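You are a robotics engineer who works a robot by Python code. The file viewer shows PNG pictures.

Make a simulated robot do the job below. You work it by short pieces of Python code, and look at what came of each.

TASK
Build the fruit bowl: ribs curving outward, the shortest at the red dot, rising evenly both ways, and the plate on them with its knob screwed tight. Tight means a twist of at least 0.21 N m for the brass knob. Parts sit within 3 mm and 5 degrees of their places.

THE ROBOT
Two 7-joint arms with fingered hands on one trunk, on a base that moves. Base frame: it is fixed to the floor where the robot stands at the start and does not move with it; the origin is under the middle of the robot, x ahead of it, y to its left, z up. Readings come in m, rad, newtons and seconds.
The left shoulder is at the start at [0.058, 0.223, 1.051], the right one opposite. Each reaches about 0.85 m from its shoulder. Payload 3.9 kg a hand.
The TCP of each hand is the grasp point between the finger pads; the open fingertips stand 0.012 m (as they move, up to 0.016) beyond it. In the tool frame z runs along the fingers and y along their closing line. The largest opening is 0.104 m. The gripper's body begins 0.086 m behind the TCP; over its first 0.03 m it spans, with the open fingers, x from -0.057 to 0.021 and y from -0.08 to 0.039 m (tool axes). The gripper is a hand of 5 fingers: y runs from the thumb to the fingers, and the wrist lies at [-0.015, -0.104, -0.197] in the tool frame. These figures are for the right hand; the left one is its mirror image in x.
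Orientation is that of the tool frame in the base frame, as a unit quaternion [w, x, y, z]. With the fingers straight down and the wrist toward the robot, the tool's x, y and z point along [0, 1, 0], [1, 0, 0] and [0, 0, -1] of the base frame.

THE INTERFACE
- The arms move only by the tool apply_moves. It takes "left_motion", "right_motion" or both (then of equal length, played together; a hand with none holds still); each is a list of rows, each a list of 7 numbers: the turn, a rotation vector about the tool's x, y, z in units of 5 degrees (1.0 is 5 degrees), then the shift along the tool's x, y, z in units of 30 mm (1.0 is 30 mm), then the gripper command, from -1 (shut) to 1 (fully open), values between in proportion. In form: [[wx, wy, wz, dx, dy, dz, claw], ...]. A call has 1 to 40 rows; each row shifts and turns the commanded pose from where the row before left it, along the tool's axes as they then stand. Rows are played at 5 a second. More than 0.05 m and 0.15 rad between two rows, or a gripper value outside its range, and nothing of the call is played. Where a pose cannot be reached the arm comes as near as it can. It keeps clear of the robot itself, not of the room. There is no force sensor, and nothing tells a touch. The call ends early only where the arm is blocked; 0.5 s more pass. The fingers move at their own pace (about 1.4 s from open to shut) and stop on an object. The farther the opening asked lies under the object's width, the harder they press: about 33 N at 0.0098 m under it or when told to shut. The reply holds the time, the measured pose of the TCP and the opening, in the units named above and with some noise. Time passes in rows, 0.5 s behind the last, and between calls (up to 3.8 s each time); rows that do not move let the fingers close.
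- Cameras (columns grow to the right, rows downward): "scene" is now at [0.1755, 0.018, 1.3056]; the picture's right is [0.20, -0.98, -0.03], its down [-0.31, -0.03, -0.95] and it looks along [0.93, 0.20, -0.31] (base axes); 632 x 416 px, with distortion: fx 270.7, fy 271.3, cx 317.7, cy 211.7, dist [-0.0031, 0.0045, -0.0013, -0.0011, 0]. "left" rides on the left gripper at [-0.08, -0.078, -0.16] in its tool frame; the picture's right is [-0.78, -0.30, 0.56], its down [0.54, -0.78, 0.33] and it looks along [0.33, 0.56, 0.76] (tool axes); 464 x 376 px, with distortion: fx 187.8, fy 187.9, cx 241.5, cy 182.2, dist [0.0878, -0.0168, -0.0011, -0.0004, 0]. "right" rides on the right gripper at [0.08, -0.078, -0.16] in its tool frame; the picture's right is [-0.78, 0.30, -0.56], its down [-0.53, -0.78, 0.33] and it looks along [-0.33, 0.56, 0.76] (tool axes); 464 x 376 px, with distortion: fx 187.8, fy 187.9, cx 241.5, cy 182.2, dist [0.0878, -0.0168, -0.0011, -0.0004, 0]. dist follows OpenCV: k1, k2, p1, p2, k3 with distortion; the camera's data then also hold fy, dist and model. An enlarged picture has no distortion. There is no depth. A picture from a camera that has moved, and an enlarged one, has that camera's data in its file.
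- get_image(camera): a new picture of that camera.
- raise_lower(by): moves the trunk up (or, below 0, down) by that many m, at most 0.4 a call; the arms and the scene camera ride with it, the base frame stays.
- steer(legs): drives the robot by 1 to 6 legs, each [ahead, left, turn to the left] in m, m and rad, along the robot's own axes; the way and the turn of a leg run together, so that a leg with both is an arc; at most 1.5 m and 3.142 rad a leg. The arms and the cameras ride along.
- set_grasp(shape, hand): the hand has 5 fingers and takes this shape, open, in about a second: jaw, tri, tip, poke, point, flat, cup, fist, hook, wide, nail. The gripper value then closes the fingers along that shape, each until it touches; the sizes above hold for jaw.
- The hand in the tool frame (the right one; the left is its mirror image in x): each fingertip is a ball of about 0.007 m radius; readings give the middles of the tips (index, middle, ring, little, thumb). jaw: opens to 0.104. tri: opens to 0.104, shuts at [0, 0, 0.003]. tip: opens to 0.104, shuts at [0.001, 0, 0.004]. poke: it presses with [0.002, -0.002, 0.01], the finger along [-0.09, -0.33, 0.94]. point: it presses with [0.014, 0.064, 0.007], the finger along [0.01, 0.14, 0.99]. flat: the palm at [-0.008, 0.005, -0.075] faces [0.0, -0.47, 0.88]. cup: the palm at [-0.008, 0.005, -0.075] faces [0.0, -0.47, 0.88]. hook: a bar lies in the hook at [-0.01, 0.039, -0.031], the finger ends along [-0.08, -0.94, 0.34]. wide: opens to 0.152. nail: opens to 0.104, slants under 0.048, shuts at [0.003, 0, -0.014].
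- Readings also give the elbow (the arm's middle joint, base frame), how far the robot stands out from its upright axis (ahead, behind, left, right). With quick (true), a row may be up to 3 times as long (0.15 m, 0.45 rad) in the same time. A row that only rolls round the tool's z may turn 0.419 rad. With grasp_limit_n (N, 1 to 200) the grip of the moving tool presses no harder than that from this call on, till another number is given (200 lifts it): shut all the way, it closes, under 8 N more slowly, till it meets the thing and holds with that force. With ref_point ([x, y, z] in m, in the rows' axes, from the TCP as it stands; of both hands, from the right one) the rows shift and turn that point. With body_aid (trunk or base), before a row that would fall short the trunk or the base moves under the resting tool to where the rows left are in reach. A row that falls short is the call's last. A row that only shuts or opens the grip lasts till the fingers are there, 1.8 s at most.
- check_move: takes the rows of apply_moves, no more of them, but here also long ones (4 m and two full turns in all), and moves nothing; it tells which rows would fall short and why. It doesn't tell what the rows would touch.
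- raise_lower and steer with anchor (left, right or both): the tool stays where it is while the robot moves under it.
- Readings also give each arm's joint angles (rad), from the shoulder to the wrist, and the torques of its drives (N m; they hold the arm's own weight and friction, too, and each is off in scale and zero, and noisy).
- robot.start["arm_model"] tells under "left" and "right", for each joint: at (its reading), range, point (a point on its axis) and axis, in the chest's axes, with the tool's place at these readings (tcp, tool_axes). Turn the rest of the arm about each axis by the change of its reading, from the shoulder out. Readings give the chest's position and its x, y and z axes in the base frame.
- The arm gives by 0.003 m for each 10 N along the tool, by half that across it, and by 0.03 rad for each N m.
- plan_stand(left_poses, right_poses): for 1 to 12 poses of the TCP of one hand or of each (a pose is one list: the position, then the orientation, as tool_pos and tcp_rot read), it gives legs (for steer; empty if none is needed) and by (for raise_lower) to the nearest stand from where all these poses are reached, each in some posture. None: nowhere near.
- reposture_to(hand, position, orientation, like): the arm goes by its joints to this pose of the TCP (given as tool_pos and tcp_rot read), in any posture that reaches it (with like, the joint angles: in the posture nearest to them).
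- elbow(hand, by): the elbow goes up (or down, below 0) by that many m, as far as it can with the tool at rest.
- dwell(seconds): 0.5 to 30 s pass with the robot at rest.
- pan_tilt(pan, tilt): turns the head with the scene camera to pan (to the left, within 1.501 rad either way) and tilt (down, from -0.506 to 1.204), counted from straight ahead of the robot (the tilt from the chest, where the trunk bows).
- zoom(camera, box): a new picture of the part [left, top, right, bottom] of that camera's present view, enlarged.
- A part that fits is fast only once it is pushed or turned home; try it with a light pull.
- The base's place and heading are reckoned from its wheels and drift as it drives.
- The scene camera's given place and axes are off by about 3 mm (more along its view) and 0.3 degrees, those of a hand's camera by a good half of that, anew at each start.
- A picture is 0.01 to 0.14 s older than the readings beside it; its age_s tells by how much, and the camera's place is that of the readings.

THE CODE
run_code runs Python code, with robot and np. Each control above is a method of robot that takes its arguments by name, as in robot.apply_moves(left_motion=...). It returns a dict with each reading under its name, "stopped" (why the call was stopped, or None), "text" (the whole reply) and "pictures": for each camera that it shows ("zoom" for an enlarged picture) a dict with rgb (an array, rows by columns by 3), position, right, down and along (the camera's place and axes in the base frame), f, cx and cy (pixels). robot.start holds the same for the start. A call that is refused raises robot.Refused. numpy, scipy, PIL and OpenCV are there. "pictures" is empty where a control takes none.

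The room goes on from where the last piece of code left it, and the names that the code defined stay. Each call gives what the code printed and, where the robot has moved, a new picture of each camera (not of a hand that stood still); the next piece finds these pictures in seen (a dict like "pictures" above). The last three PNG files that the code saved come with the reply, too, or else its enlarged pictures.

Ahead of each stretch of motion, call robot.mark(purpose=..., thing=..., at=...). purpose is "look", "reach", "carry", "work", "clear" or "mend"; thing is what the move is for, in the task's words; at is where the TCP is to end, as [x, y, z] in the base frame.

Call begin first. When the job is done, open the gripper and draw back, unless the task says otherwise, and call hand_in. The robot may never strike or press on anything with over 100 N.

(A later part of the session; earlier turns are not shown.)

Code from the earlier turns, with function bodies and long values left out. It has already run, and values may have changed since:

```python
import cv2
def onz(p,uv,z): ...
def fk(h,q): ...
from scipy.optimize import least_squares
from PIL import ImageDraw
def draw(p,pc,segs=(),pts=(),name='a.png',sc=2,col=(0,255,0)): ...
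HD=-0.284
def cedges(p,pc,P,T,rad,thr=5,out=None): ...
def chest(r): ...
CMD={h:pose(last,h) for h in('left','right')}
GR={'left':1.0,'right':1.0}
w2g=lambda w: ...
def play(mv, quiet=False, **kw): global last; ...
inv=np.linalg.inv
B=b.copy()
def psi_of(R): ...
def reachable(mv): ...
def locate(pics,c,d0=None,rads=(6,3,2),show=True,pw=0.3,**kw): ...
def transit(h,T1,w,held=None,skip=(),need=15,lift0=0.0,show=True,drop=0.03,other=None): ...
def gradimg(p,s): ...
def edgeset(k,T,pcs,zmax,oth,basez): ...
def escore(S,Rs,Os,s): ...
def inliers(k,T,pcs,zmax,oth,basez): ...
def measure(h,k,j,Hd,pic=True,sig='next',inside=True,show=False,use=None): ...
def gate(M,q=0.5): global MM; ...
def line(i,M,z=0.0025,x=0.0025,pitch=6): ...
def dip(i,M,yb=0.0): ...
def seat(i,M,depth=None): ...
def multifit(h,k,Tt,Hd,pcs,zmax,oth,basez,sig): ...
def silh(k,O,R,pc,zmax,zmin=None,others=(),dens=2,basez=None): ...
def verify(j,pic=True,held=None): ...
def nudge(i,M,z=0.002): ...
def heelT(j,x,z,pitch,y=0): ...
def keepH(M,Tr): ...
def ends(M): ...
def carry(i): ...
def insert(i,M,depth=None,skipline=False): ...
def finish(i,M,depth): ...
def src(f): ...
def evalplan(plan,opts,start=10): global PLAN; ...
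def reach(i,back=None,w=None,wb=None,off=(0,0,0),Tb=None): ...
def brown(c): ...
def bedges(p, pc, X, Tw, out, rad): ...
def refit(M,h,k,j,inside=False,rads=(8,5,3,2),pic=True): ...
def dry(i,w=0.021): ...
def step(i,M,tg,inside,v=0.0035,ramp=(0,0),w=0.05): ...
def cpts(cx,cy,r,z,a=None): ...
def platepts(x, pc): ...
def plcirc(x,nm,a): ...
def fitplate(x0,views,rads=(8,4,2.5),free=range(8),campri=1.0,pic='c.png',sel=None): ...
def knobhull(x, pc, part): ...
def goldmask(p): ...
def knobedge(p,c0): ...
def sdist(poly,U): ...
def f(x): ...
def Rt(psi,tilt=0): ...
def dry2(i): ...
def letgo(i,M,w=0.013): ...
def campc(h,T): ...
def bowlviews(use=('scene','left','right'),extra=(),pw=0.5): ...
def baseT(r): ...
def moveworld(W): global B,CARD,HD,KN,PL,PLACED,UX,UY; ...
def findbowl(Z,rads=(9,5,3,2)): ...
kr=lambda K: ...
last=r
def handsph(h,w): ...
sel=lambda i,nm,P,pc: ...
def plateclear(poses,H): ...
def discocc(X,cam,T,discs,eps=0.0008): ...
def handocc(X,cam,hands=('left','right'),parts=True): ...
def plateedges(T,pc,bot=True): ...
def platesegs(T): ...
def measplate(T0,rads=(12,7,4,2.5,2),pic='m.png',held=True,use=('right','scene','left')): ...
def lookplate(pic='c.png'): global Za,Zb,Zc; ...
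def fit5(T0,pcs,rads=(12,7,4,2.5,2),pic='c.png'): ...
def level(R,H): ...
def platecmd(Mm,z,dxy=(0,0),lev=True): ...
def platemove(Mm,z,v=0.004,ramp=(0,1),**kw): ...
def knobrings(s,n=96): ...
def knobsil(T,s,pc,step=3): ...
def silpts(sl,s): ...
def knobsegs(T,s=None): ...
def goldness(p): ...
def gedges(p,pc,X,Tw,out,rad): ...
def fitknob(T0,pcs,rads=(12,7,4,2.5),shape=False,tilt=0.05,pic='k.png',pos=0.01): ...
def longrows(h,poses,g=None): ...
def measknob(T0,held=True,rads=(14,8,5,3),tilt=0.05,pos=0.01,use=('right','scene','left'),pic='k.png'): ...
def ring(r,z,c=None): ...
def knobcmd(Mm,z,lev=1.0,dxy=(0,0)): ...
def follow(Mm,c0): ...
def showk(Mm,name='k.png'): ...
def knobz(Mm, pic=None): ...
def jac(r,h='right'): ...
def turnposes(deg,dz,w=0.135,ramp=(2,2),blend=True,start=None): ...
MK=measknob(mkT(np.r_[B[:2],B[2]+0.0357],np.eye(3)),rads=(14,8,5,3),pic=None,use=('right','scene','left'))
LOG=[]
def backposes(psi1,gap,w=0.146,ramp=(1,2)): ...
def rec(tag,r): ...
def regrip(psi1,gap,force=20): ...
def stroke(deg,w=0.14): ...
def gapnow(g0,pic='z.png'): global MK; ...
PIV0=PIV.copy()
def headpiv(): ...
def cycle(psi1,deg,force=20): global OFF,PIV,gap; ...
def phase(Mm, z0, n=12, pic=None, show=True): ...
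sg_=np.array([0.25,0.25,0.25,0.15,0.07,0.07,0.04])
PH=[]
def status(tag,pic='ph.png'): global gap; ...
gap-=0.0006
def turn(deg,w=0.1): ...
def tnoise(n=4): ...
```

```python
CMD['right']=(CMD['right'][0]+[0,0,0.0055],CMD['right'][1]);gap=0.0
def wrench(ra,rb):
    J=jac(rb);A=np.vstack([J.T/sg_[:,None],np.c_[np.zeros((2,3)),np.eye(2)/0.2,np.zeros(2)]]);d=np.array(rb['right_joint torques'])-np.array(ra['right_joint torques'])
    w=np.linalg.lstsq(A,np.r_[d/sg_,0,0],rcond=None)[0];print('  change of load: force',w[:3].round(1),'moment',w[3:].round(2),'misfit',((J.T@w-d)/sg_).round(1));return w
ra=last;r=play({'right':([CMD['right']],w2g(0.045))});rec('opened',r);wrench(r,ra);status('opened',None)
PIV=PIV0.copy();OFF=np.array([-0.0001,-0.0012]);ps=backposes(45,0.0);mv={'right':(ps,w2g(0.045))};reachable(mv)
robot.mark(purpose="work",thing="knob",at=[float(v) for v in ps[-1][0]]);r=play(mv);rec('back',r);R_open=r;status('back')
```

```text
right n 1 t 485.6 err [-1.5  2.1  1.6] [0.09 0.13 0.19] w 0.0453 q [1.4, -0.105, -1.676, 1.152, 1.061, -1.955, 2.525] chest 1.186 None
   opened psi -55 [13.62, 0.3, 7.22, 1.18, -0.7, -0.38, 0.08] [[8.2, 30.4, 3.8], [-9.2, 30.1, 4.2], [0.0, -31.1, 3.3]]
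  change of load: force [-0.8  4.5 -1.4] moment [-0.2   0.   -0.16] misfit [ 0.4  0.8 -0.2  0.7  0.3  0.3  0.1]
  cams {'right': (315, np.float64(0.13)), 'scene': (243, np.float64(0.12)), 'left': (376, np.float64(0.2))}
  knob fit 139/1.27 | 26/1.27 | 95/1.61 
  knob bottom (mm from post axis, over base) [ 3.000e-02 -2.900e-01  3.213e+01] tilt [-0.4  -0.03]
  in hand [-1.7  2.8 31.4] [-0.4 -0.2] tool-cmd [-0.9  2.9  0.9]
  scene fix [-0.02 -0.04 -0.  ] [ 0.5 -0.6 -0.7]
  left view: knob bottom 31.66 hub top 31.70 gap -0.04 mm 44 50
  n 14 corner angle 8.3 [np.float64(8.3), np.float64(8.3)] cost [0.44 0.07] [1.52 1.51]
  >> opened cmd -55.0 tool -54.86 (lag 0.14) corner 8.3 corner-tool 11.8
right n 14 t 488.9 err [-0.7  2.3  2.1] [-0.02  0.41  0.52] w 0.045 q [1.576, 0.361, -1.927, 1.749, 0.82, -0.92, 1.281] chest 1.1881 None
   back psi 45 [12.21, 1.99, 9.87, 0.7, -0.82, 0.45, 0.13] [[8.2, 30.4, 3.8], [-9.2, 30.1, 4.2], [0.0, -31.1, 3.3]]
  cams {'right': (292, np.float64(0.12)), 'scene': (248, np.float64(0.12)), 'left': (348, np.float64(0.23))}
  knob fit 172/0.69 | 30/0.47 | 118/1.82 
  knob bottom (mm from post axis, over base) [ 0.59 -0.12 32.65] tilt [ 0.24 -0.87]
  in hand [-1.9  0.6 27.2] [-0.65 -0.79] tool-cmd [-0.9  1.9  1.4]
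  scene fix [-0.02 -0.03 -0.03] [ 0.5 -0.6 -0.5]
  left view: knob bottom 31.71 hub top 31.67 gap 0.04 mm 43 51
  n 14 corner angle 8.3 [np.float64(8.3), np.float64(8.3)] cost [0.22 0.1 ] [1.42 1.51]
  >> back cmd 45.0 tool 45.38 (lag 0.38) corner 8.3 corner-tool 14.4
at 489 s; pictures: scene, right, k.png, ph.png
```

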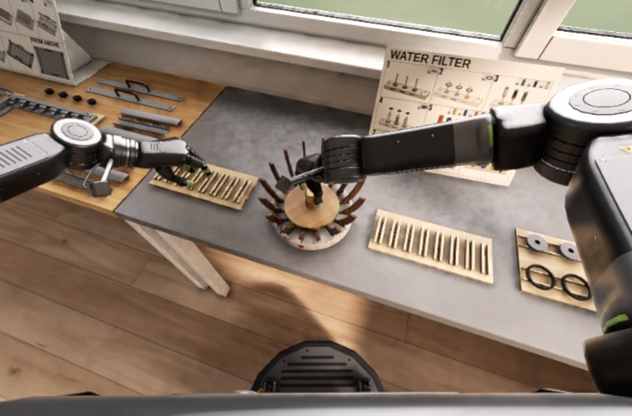

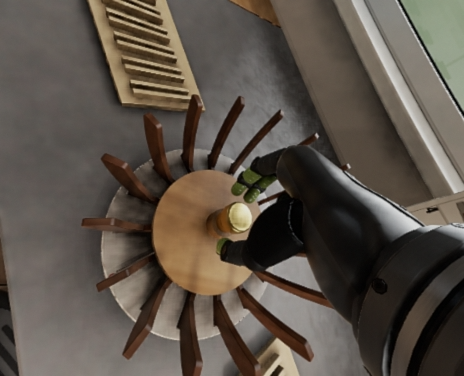

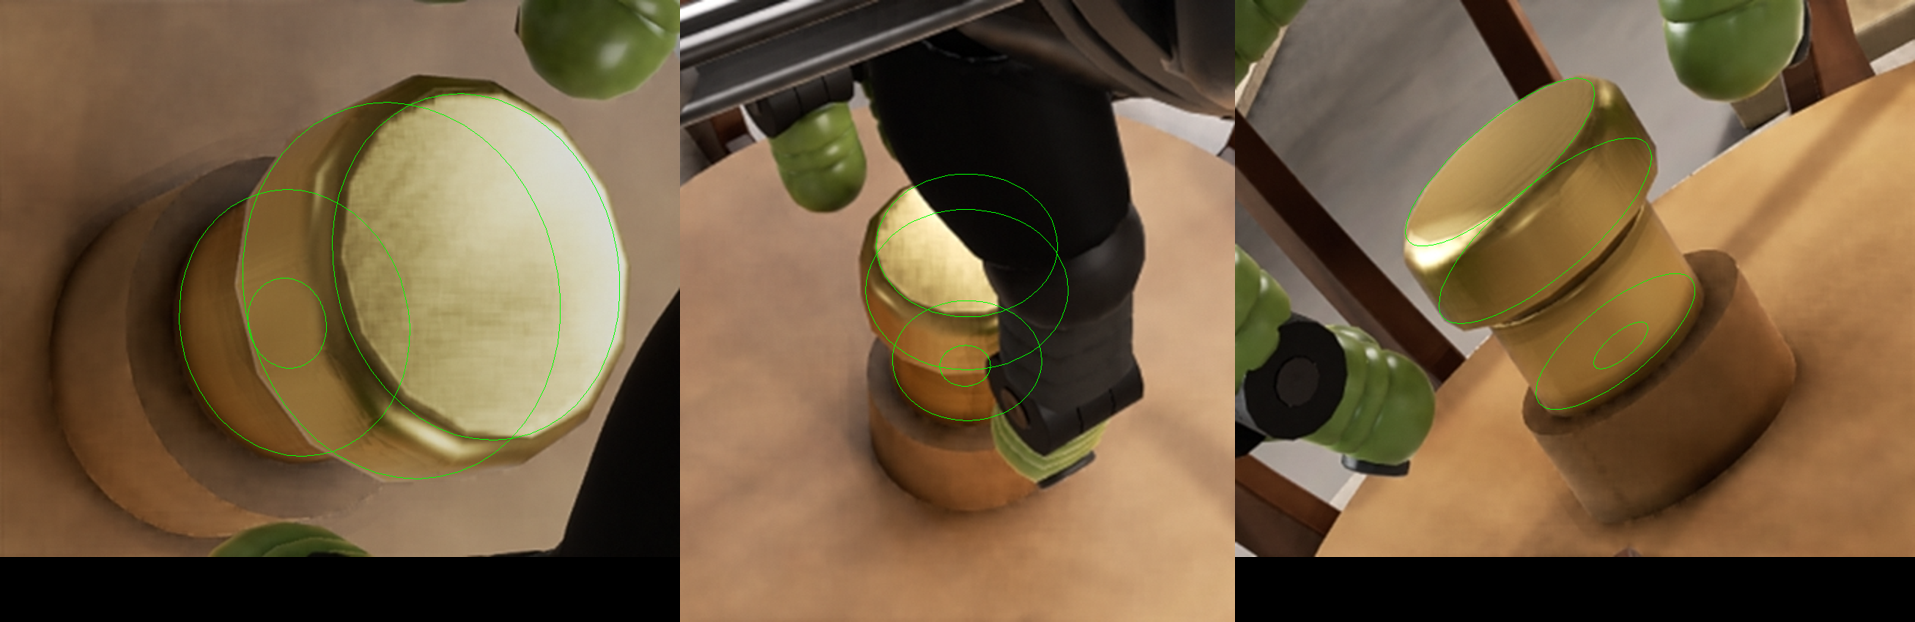

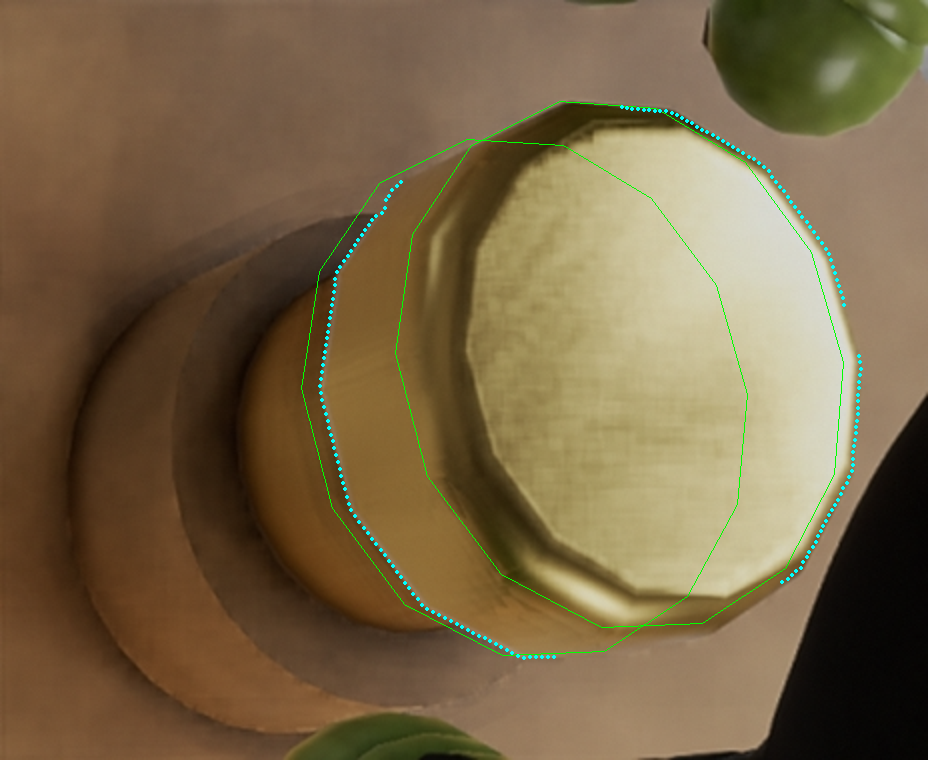

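```python
p0,R0=CMD['right'];p1=p0+R0@[-0.0014,0.0008,0.0]
r=play({'right':([(p1,R0),(p1,R0)],[w2g(0.045),-1])},grasp_limit_n=20);rec('gripped',r);wrench(R_open,r);R_grip=r;status('gripped',None)
PIV=np.r_[(inv(MK['Tt'])@np.r_[B[:2],B[2]+0.055,1])[:2],0.0035];print(PIV)
turn(12,w=0.07);wrench(R_open,last);status('12')
```

```text
right n 2 t 490.8 err [-2.6  1.9  0.7] [0.04 0.51 0.21] w 0.0218 q [1.574, 0.363, -1.927, 1.747, 0.824, -0.918, 1.279] chest 1.1881 None
   gripped psi 45 [13.68, 1.82, 10.34, 0.17, -1.17, 0.52, 0.03] [[8.4, 17.2, 4.4], [-9.3, 17.4, 2.6], [-0.2, -21.4, 2.9]]
  change of load: force [1.6 0.6 1.5] moment [-0.11  0.05  0.1 ] misfit [-1.2  0.8  1.3  0.3 -0.4 -0.1 -0. ]
  cams {'right': (297, np.float64(0.12)), 'scene': (246, np.float64(0.13)), 'left': (354, np.float64(0.22))}
  knob fit 73/0.75 | 17/1.80 | 94/0.50 
  knob bottom (mm from post axis, over base) [ 1.4  -2.06 31.86] tilt [-1.16  3.77]
  in hand [-2.6  0.1 27.5] [3.71 1.38] tool-cmd [-1.9  1.5  1. ]
  scene fix [-0.02 -0.03 -0.01] [ 0.4 -0.6 -0.6]
  left view: knob bottom 31.83 hub top 31.83 gap -0.00 mm 38 50
  n 14 corner angle 8.3 [np.float64(8.8), np.float64(8.3)] cost [0.31 0.18] [1.31 1.48]
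  >> gripped cmd 45.0 tool 45.20 (lag 0.20) corner 8.3 corner-tool 14.6
[-4.25551920e-05  4.23147891e-04  3.50000000e-03]
right n 4 t 492.1 err [-2.7  2.9  0.1] [0.05 0.25 0.54] w 0.0212 q [1.553, 0.319, -1.906, 1.752, 0.775, -1.086, 1.492] chest 1.1895 None
   turned psi 33 [12.82, 1.8, 9.79, 0.48, -1.07, 0.11, 0.06] [[10.2, 17.0, 4.7], [-9.7, 17.8, 2.6], [-1.4, -20.1, 3.2]]
  change of load: force [0.  0.1 0.7] moment [-0.29 -0.21 -0.14] misfit [-0.4  1.1  0.6 -0.1  0.3  0.5 -0.1]
  cams {'right': (302, np.float64(0.12)), 'scene': (223, np.float64(0.13)), 'left': (350, np.float64(0.2))}
  knob fit 91/0.71 | 10/0.65 | 90/0.61 
  knob bottom (mm from post axis, over base) [ 1.45 -1.66 31.85] tilt [-1.36  2.83]
  in hand [-3.   1.3 27.5] [3.15 0.04] tool-cmd [-2.5  2.1  1. ]
  scene fix [-0.02 -0.04 -0.04] [ 0.5 -0.6 -0.5]
  left view: knob bottom 32.11 hub top 31.77 gap 0.34 mm 40 51
  n 14 corner angle 2.3 [np.float64(2.3), np.float64(2.3)] cost [0.36 0.12] [1.45 1.4 ]
  >> 12 cmd 33.0 tool 33.54 (lag 0.54) corner 2.3 corner-tool 20.2
at 492 s; pictures: scene, right, k.png, ph.png
```

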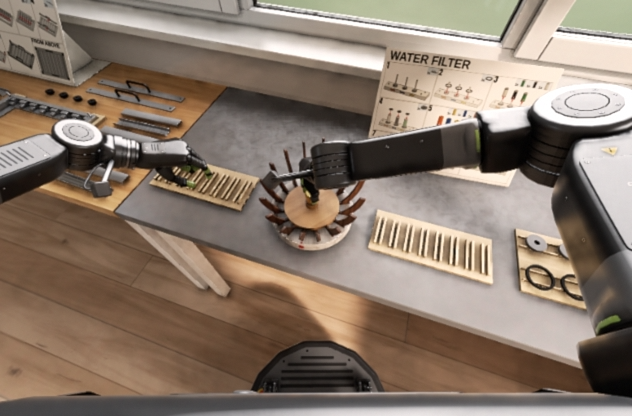

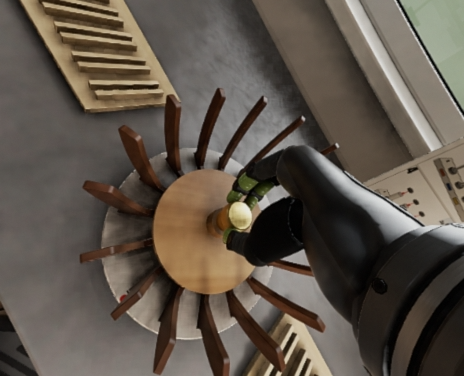

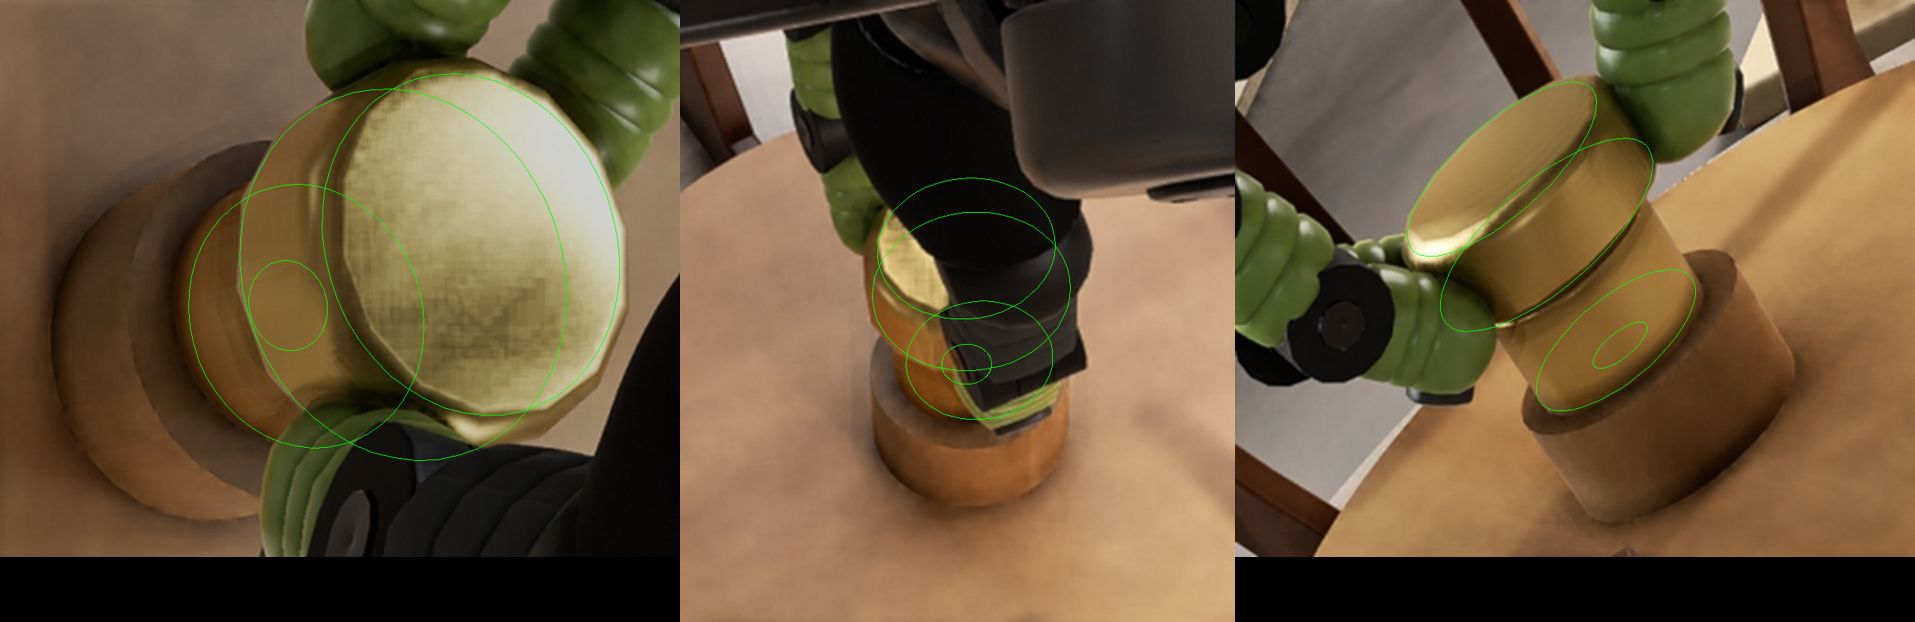

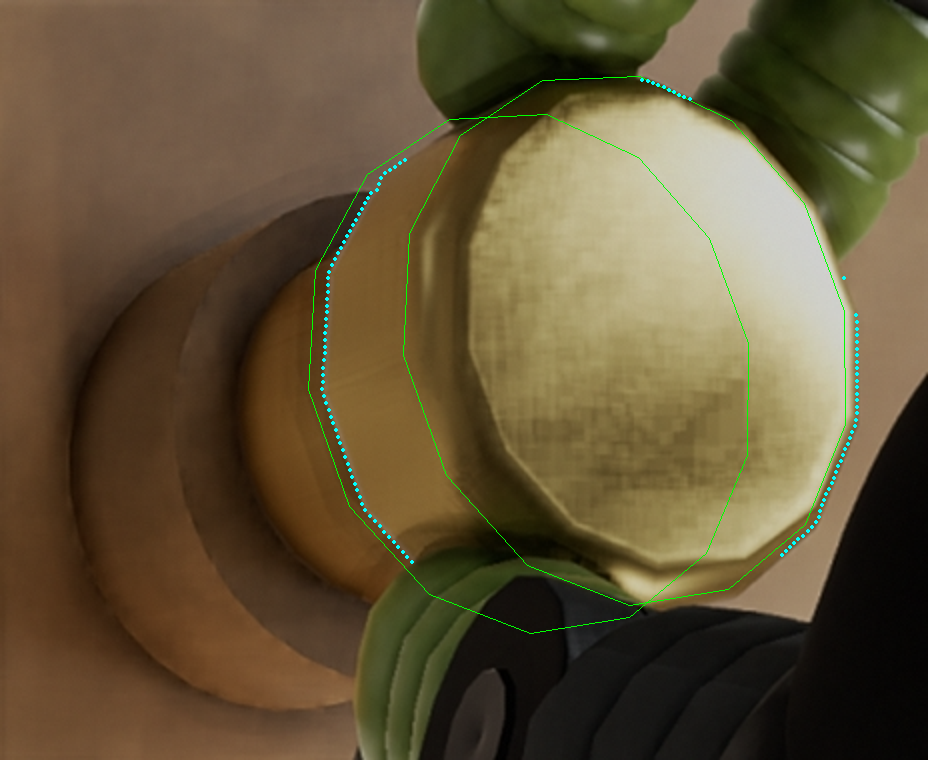

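```python
turn(12,w=0.07);wrench(R_open,last);wrench(R_grip,last);status('24')
```

```text
right n 4 t 493.3 err [-2.3  3.   0.4] [-0.09  0.24  0.65] w 0.0209 q [1.527, 0.265, -1.874, 1.728, 0.77, -1.255, 1.663] chest 1.1895 None
   turned psi 21 [12.57, 1.49, 9.54, -0.15, -1.45, 0.23, 0.34] [[9.0, 17.0, 3.8], [-9.7, 17.9, 3.6], [-1.4, -20.1, 3.2]]
  change of load: force [ 1.9  2.3 -1.8] moment [-0.33 -0.48 -0.41] misfit [-0.3  1.4  1.4 -0.5  0.8  0.7 -0.3]
  change of load: force [ 0.1  1.7 -3.3] moment [-0.2  -0.63 -0.52] misfit [ 0.9  0.6  0.3 -1.   1.5  0.9 -0.4]
  cams {'right': (306, np.float64(0.13)), 'scene': (232, np.float64(0.12)), 'left': (331, np.float64(0.21))}
  knob fit 86/0.87 | 12/1.28 | 89/0.78 
  knob bottom (mm from post axis, over base) [ 1.06 -1.53 31.91] tilt [-1.08  2.15]
  in hand [-2.5  1.1 27.4] [ 2.21 -0.52] tool-cmd [-2.1  2.3  0.9]
  scene fix [-0.02 -0.05 -0.06] [ 0.6 -0.6 -0.6]
  left view: knob bottom 32.18 hub top 31.69 gap 0.49 mm 38 50
  n 14 corner angle 16.3 [np.float64(16.5), np.float64(16.3)] cost [0.36 0.12] [1.34 1.53]
  >> 24 cmd 21.0 tool 21.71 (lag 0.71) corner 16.3 corner-tool 20.3
at 493 s; pictures: scene, right, k.png, ph.png
```

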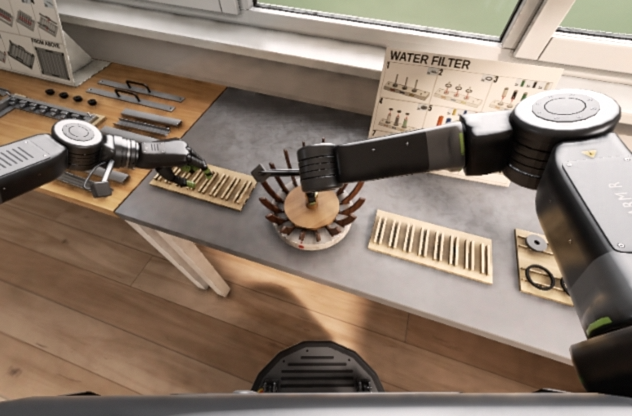

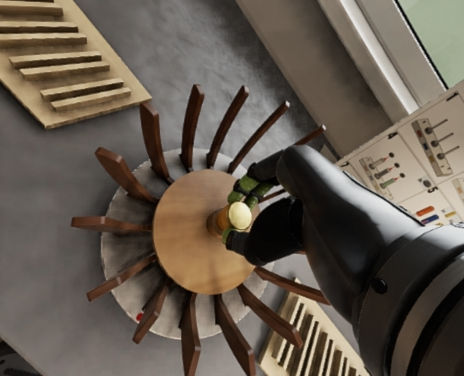

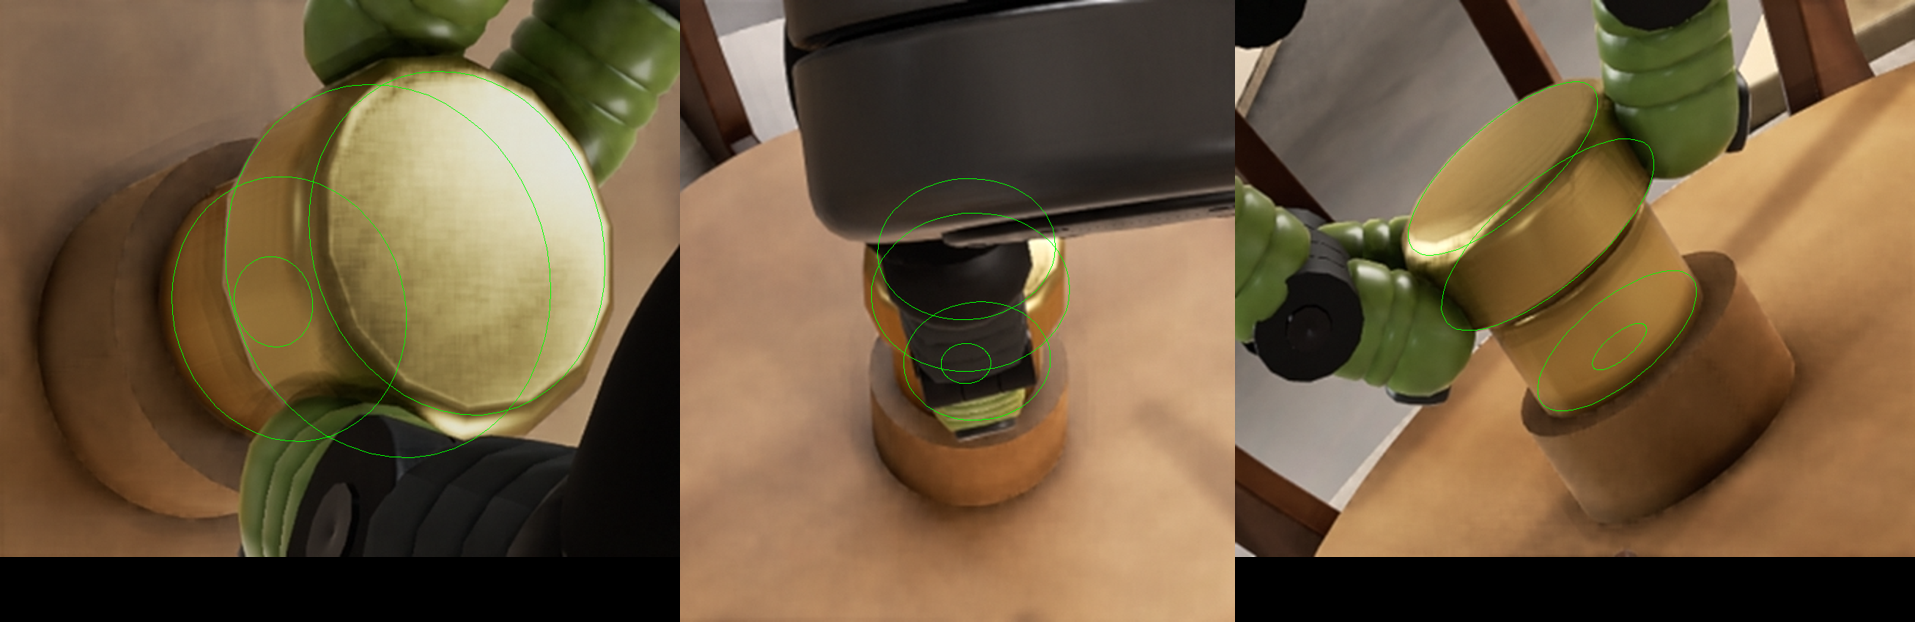

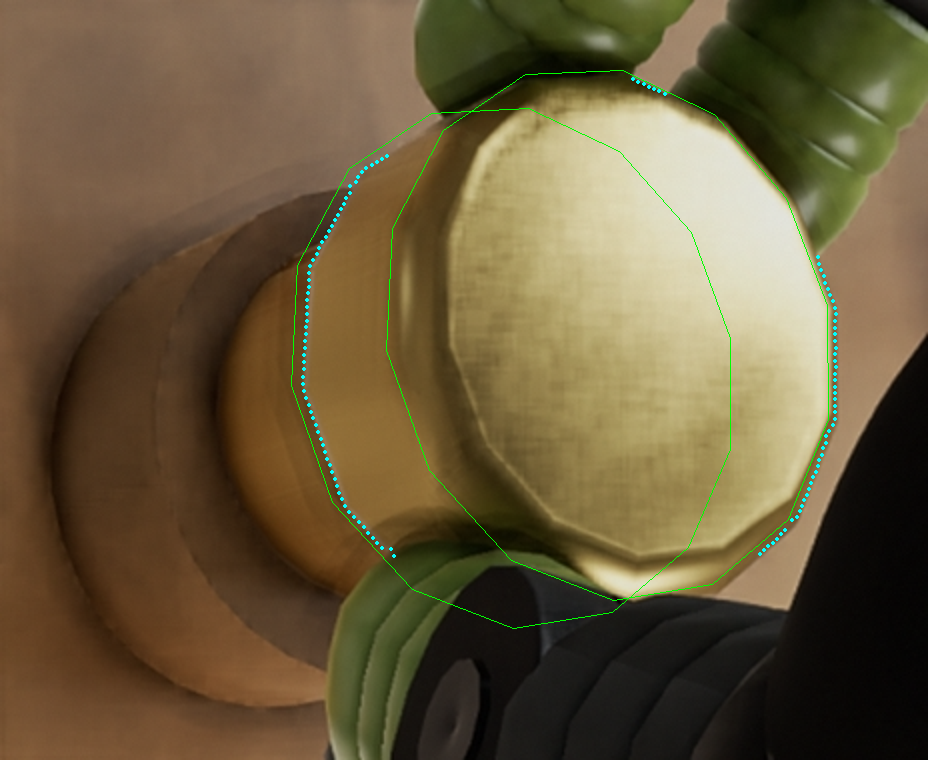

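```python
FREE=[([1.515,-0.199,-1.965,1.155,1.663,-2.012,2.756],[12.46,1.49,7.31,-0.1,-0.05,-0.72,0.0],0),
([1.361,1.185,-1.916,0.778,2.271,-0.515,-0.522],[9.14,6.77,6.29,-1.25,0.17,0.8,0.11],0),
([1.403,1.178,-1.951,0.756,2.29,-0.541,-0.534],[10.15,6.37,6.26,-1.44,0.18,0.87,0.11],0.1),
([1.667,0.421,-2.011,1.662,1.328,-0.522,0.447],[13.17,1.88,10.47,0.25,-0.41,0.94,0.07],0.1),
([1.649,0.414,-2.012,1.646,1.314,-0.515,0.449],[13.03,1.61,10.46,0.14,-0.42,0.95,0.14],0.1),
([1.471,0.199,-1.705,1.004,2.229,-1.295,-1.545],[15.3,1.74,9.29,0.78,1.13,0.16,0.1],0.12),
([1.4,-0.105,-1.676,1.152,1.061,-1.955,2.525],[13.62,0.3,7.22,1.18,-0.7,-0.38,0.08],0),
([1.576,0.361,-1.927,1.749,0.82,-0.92,1.281],[12.21,1.99,9.87,0.7,-0.82,0.45,0.13],0)]
chn=chest(last)
def regress(q):
    t_,Q,P,A=fk('right',np.array(q));P=chn[0]+P@chn[1].T;A=A@chn[1].T;t_=chn[0]+chn[1]@t_;Q=chn[1]@Q;g=np.array([0,0,9.81])
    col=lambda c,n:np.r_[np.einsum('ij,ij->i',A,np.cross(c-P,g))[:n],np.zeros(7-n)];mom=lambda v:A@np.cross(v,g)
    G=np.c_[col(P[3],3),col(P[5],5),col(t_+Q@[-0.015,-0.05,-0.11],7),mom(Q[:,0])*0.01,mom(Q[:,1])*0.01,mom(Q[:,2])*0.01,np.eye(7)]
    return G,col(t_,7),np.vstack([np.cross(A,t_-P).T,A.T])
sg2=np.array([0.4,0.3,0.3,0.25,0.08,0.08,0.045]);As=[];bs=[]
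for q_,tau,m_ in FREE: G,ld,J=regress(q_);As.append(G/sg2[:,None]);bs.append((np.array(tau)-m_*ld)/sg2)
pm=np.r_[1.5,0.8,0.7,0,0,0,np.zeros(7)];psd=np.r_[2,2,1,2,3,3,0.5,0.5,0.5,0.4,0.15,0.15,0.15]
th_=np.linalg.lstsq(np.vstack(As+[np.diag(1/psd)]),np.r_[np.concatenate(bs),pm/psd],rcond=None)[0];print(th_.round(2))
for q_,tau,m_ in FREE: G,ld,J=regress(q_);print((np.array(tau)-m_*ld-G@th_).round(2))
def load(q_,tau):
    G,ld,J=regress(q_);d=np.array(tau)-G@th_;A=np.vstack([J.T/sg2[:,None],np.c_[np.zeros((2,3)),np.eye(2)/0.15,np.zeros(2)]]);w=np.linalg.lstsq(A,np.r_[d/sg2,0,0],rcond=None)[0]
    return w,np.sqrt(np.linalg.inv(A.T@A)[5,5])
for L_ in LOG: w,s_d=load(L_['q'],L_['tau']);print('%-8s psi %4.0f F'%(L_['tag'],L_['psi']),w[:3].round(1),'M',w[3:].round(2),'+-%.2f'%s_d)
```

```text
[ 1.65  0.9   1.44  0.36  0.45  0.44 -1.93  2.14  1.62  0.7  -0.13  0.16
  0.07]
[ 0.44  0.03  0.17 -0.21  0.05  0.15 -0.06]
[-0.45  1.07 -0.51  0.64  0.07 -0.05  0.02]
[-0.04  1.18 -0.73  0.7   0.02 -0.06  0.01]
[-0.37 -0.44  0.55  0.02 -0.15 -0.09 -0.03]
[-0.56 -0.67  0.56 -0.17 -0.16 -0.08  0.04]
[-0.4   0.05  0.49 -0.16  0.32  0.03 -0.  ]
[ 0.47 -0.34 -0.4  -0.29 -0.1   0.11 -0.01]
[-0.33 -0.11  0.44 -0.25 -0.09  0.04  0.04]
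gripped  psi  150 F [ 0.9 -1.1 -3.9] M [0.12 0.1  0.01] +-0.09
turned   psi  -90 F [ 2.3  2.8 -4.4] M [-0.05  0.08  0.  ] +-0.08
gripped  psi  150 F [-2.5  1.   1.5] M [ 0.41  0.12 -0.22] +-0.09
turned   psi  -90 F [7.5 2.  0.1] M [-0.25 -0.14  0.03] +-0.08
gripped  psi  150 F [ 0.7 -0.8 -0.5] M [ 0.15  0.13 -0.02] +-0.09
turned   psi  -90 F [ 7.   3.2 -1.5] M [-0.09  0.01  0.07] +-0.08
gripped  psi  150 F [ 0.6  0.4 -0.4] M [ 0.34  0.13 -0.14] +-0.08
turned   psi  -90 F [-2.6  3.4 -0.3] M [ 0.12  0.2  -0.24] +-0.08
gripped  psi  165 F [ 1.  -1.1 -1.3] M [ 0.29  0.14 -0.05] +-0.08
turned   psi  -10 F [-1.7  3.2 -0.8] M [-0.05  0.21 -0.2 ] +-0.09
turned   psi  -55 F [-0.4  4.7 -1.4] M [-0.17 -0.03 -0.1 ] +-0.09
opened   psi  -55 F [ 0.8  0.6 -0.2] M [-0.08  0.01  0.02] +-0.09
back     psi   45 F [ 0.8  0.8 -0.4] M [-0.03 -0.   -0.05] +-0.08
gripped  psi   45 F [2.3 1.3 0.8] M [-0.09  0.    0.06] +-0.08
turned   psi   33 F [1.2 0.6 0.4] M [-0.15 -0.01 -0.05] +-0.08
turned   psi   21 F [ 3.8  2.9 -2.1] M [-0.13 -0.07 -0.27] +-0.08
at 493 s; pictures: none, as the robot has not moved
```

```python
def tstep(deg,tag,pic='ph.png'):
    turn(deg,w=0.07);w,s_d=load(last['right_joint angles'],last['right_joint torques']);print('  load F',w[:3].round(1),'M',w[3:].round(2));global gap;gap=0.0;status(tag,pic);gap=0.0
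tstep(12,'36')
```

```text
right n 4 t 494.3 err [-2.8  3.4  0.6] [0.1  0.24 0.81] w 0.021 q [1.515, 0.206, -1.857, 1.688, 0.799, -1.398, 1.827] chest 1.189 None
   turned psi 9 [13.09, 2.54, 9.44, -0.09, -1.35, -0.21, 0.31] [[8.5, 17.3, 3.5], [-9.7, 17.9, 3.6], [-1.4, -20.1, 3.2]]
  load F [ 2.8  0.3 -0. ] M [-0.03  0.02 -0.23]
  cams {'right': (311, np.float64(0.13)), 'scene': (228, np.float64(0.13)), 'left': (342, np.float64(0.21))}
  knob fit 83/0.72 | 1/2.55 | 85/0.62 
  knob bottom (mm from post axis, over base) [ 2.02 -3.01 31.19] tilt [-3.82  4.7 ]
  in hand [-4.4  2.3 28.3] [ 5.12 -3.23] tool-cmd [-2.1  2.7  1.2]
  scene fix [-0.01 -0.05 -0.05] [ 0.7 -0.4 -0.7]
  left view: knob bottom 31.49 hub top 31.58 gap -0.08 mm 42 51
  n 14 corner angle 6.8 [np.float64(6.8), np.float64(6.8)] cost [0.15 0.24] [1.42 1.51]
  >> 36 cmd 9.0 tool 9.87 (lag 0.87) corner 6.8 corner-tool 22.7
at 494 s; pictures: scene, right, k.png, ph.png
```

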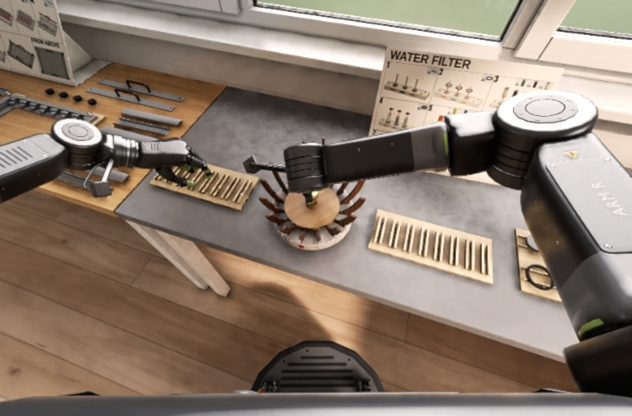

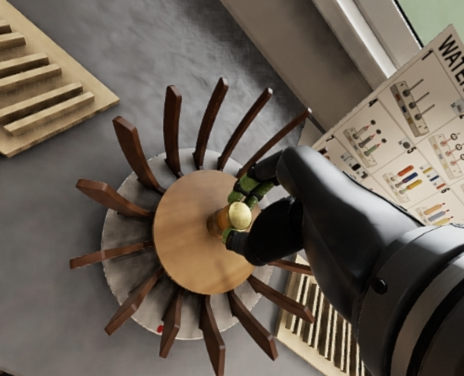

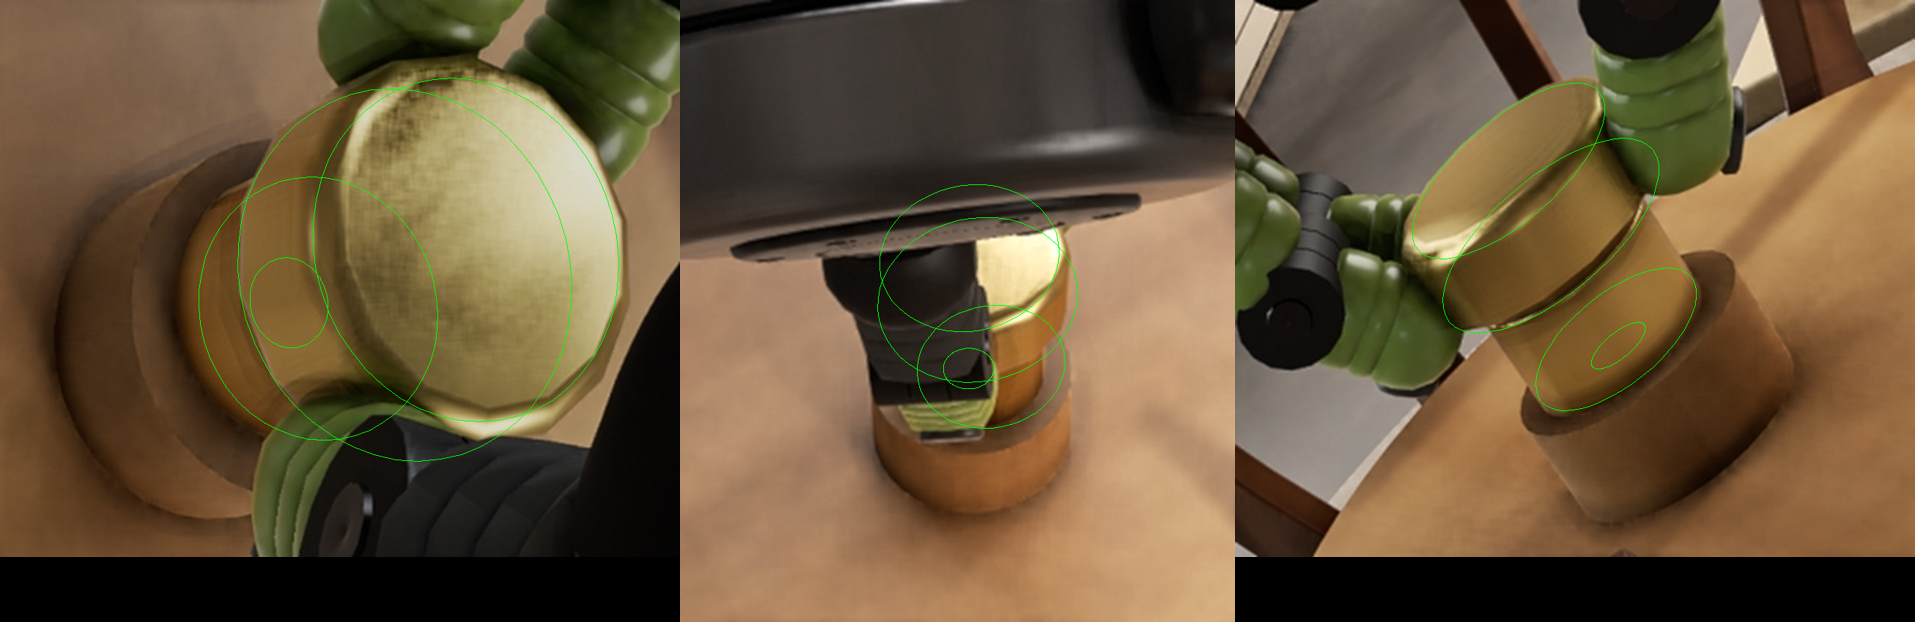

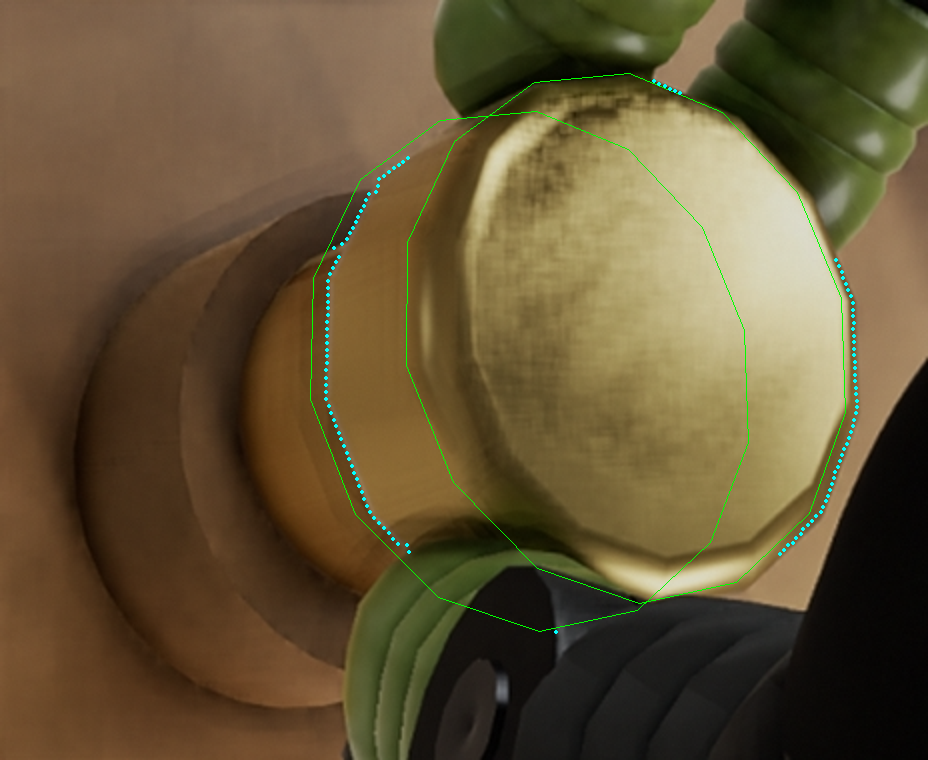

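```python
tstep(14,'50')
```

```text
right n 5 t 495.6 err [-2.4  3.6  0.7] [0.25 0.45 1.09] w 0.021 q [1.482, 0.141, -1.813, 1.611, 0.84, -1.557, 1.988] chest 1.1888 None
   turned psi -5 [12.9, 3.61, 8.28, -0.17, -0.89, -0.85, 0.29] [[9.1, 17.1, 4.0], [-9.6, 19.3, 4.1], [-1.4, -20.1, 3.2]]
  load F [ 1.7 -2.6 -0.3] M [ 0.02  0.12 -0.32]
  cams {'right': (301, np.float64(0.13)), 'scene': (211, np.float64(0.12)), 'left': (334, np.float64(0.19))}
  knob fit 75/0.50 | 9/2.97 | 35/0.27 
  knob bottom (mm from post axis, over base) [ 0.1  -0.17 32.65] tilt [-0.17 -1.08]
  in hand [-1.8  0.9 27.1] [-1.26 -0.52] tool-cmd [-1.5  3.2  1.5]
  scene fix [ 0.02 -0.15 -0.07] [ 1.8 -0.2 -0.3]
  left view: knob bottom 31.52 hub top 31.50 gap 0.02 mm 44 51
  n 14 corner angle 24.0 [np.float64(24.5), np.float64(23.5)] cost [0.24 0.33] [1.18 1.53]
  >> 50 cmd -5.0 tool -3.75 (lag 1.25) corner 24.0 corner-tool 2.1
at 496 s; pictures: scene, right, k.png, ph.png
```

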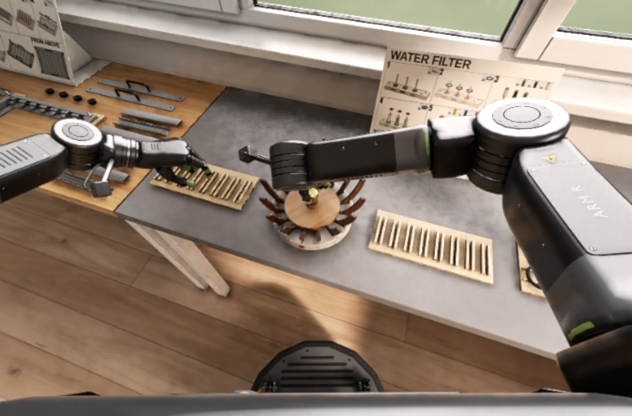

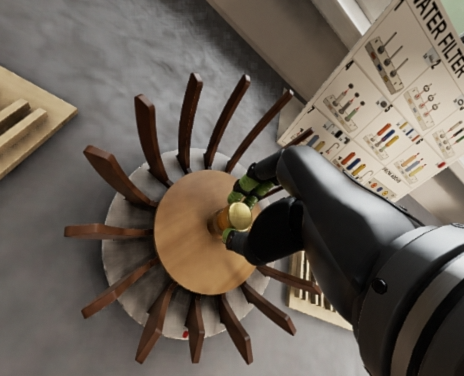

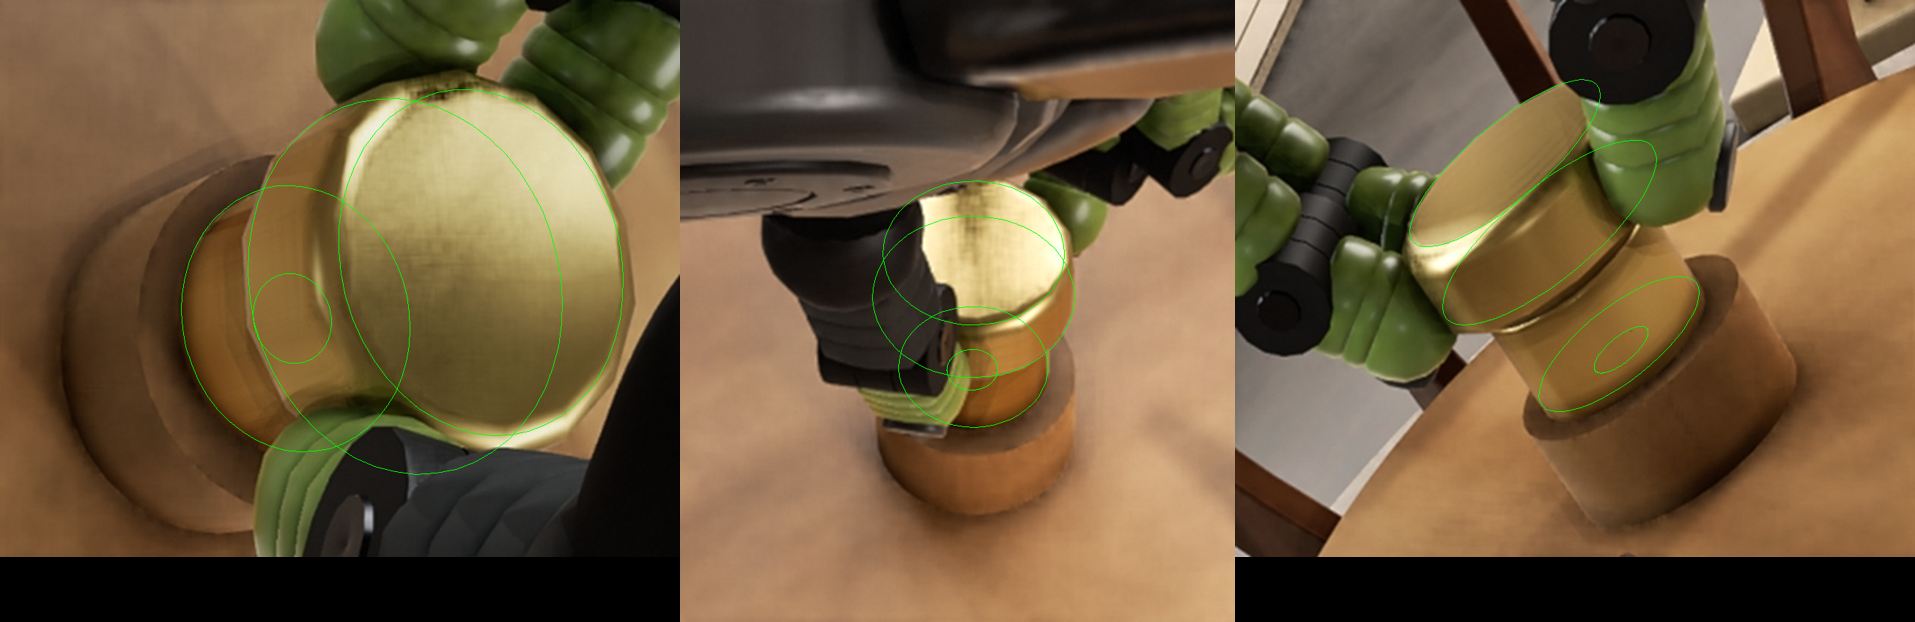

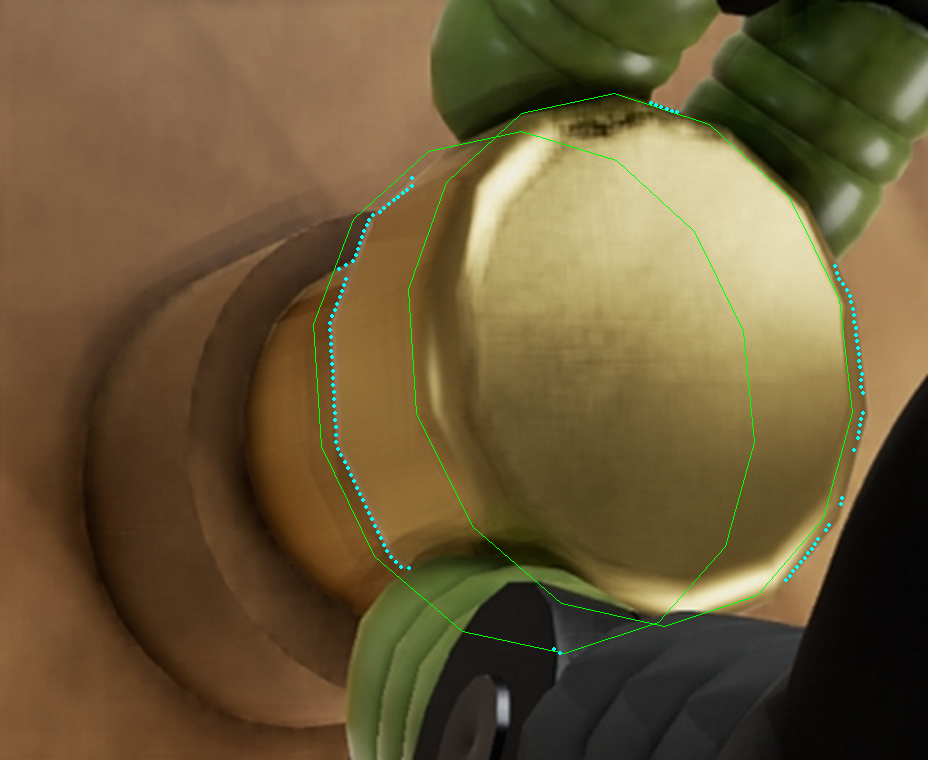

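```python
tstep(12,'62')
```

```text
right n 4 t 496.6 err [-1.6  0.9  1.3] [0.15 0.21 1.44] w 0.0208 q [1.468, 0.08, -1.794, 1.531, 0.892, -1.669, 2.128] chest 1.1887 None
   turned psi -17 [11.93, 3.81, 6.61, -0.13, 0.02, -1.32, 0.32] [[9.3, 16.0, 3.7], [-8.0, 19.3, 3.7], [-1.4, -20.1, 3.2]]
  load F [-0.7 -4.3 -2.3] M [-0.01  0.21 -0.56]
  cams {'right': (309, np.float64(0.11)), 'scene': (205, np.float64(0.14)), 'left': (350, np.float64(0.2))}
  knob fit 85/0.65 | 12/1.13 | 51/0.73 
  knob bottom (mm from post axis, over base) [ 0.41 -0.85 30.48] tilt [ 1.21 -3.77]
  in hand [-2.8  1.5 29.1] [-3.43  2.12] tool-cmd [-1.2  3.5  1.4]
  scene fix [ 0.04 -0.09 -0.08] [ 1.2  0.  -0.2]
  left view: knob bottom 31.56 hub top 31.55 gap 0.01 mm 42 49
  n 14 corner angle 18.0 [np.float64(18.5), np.float64(17.5)] cost [0.11 0.15] [1.45 1.4 ]
  >> 62 cmd -17.0 tool -15.27 (lag 1.73) corner 18.0 corner-tool 7.6
at 497 s; pictures: scene, right, k.png, ph.png
```

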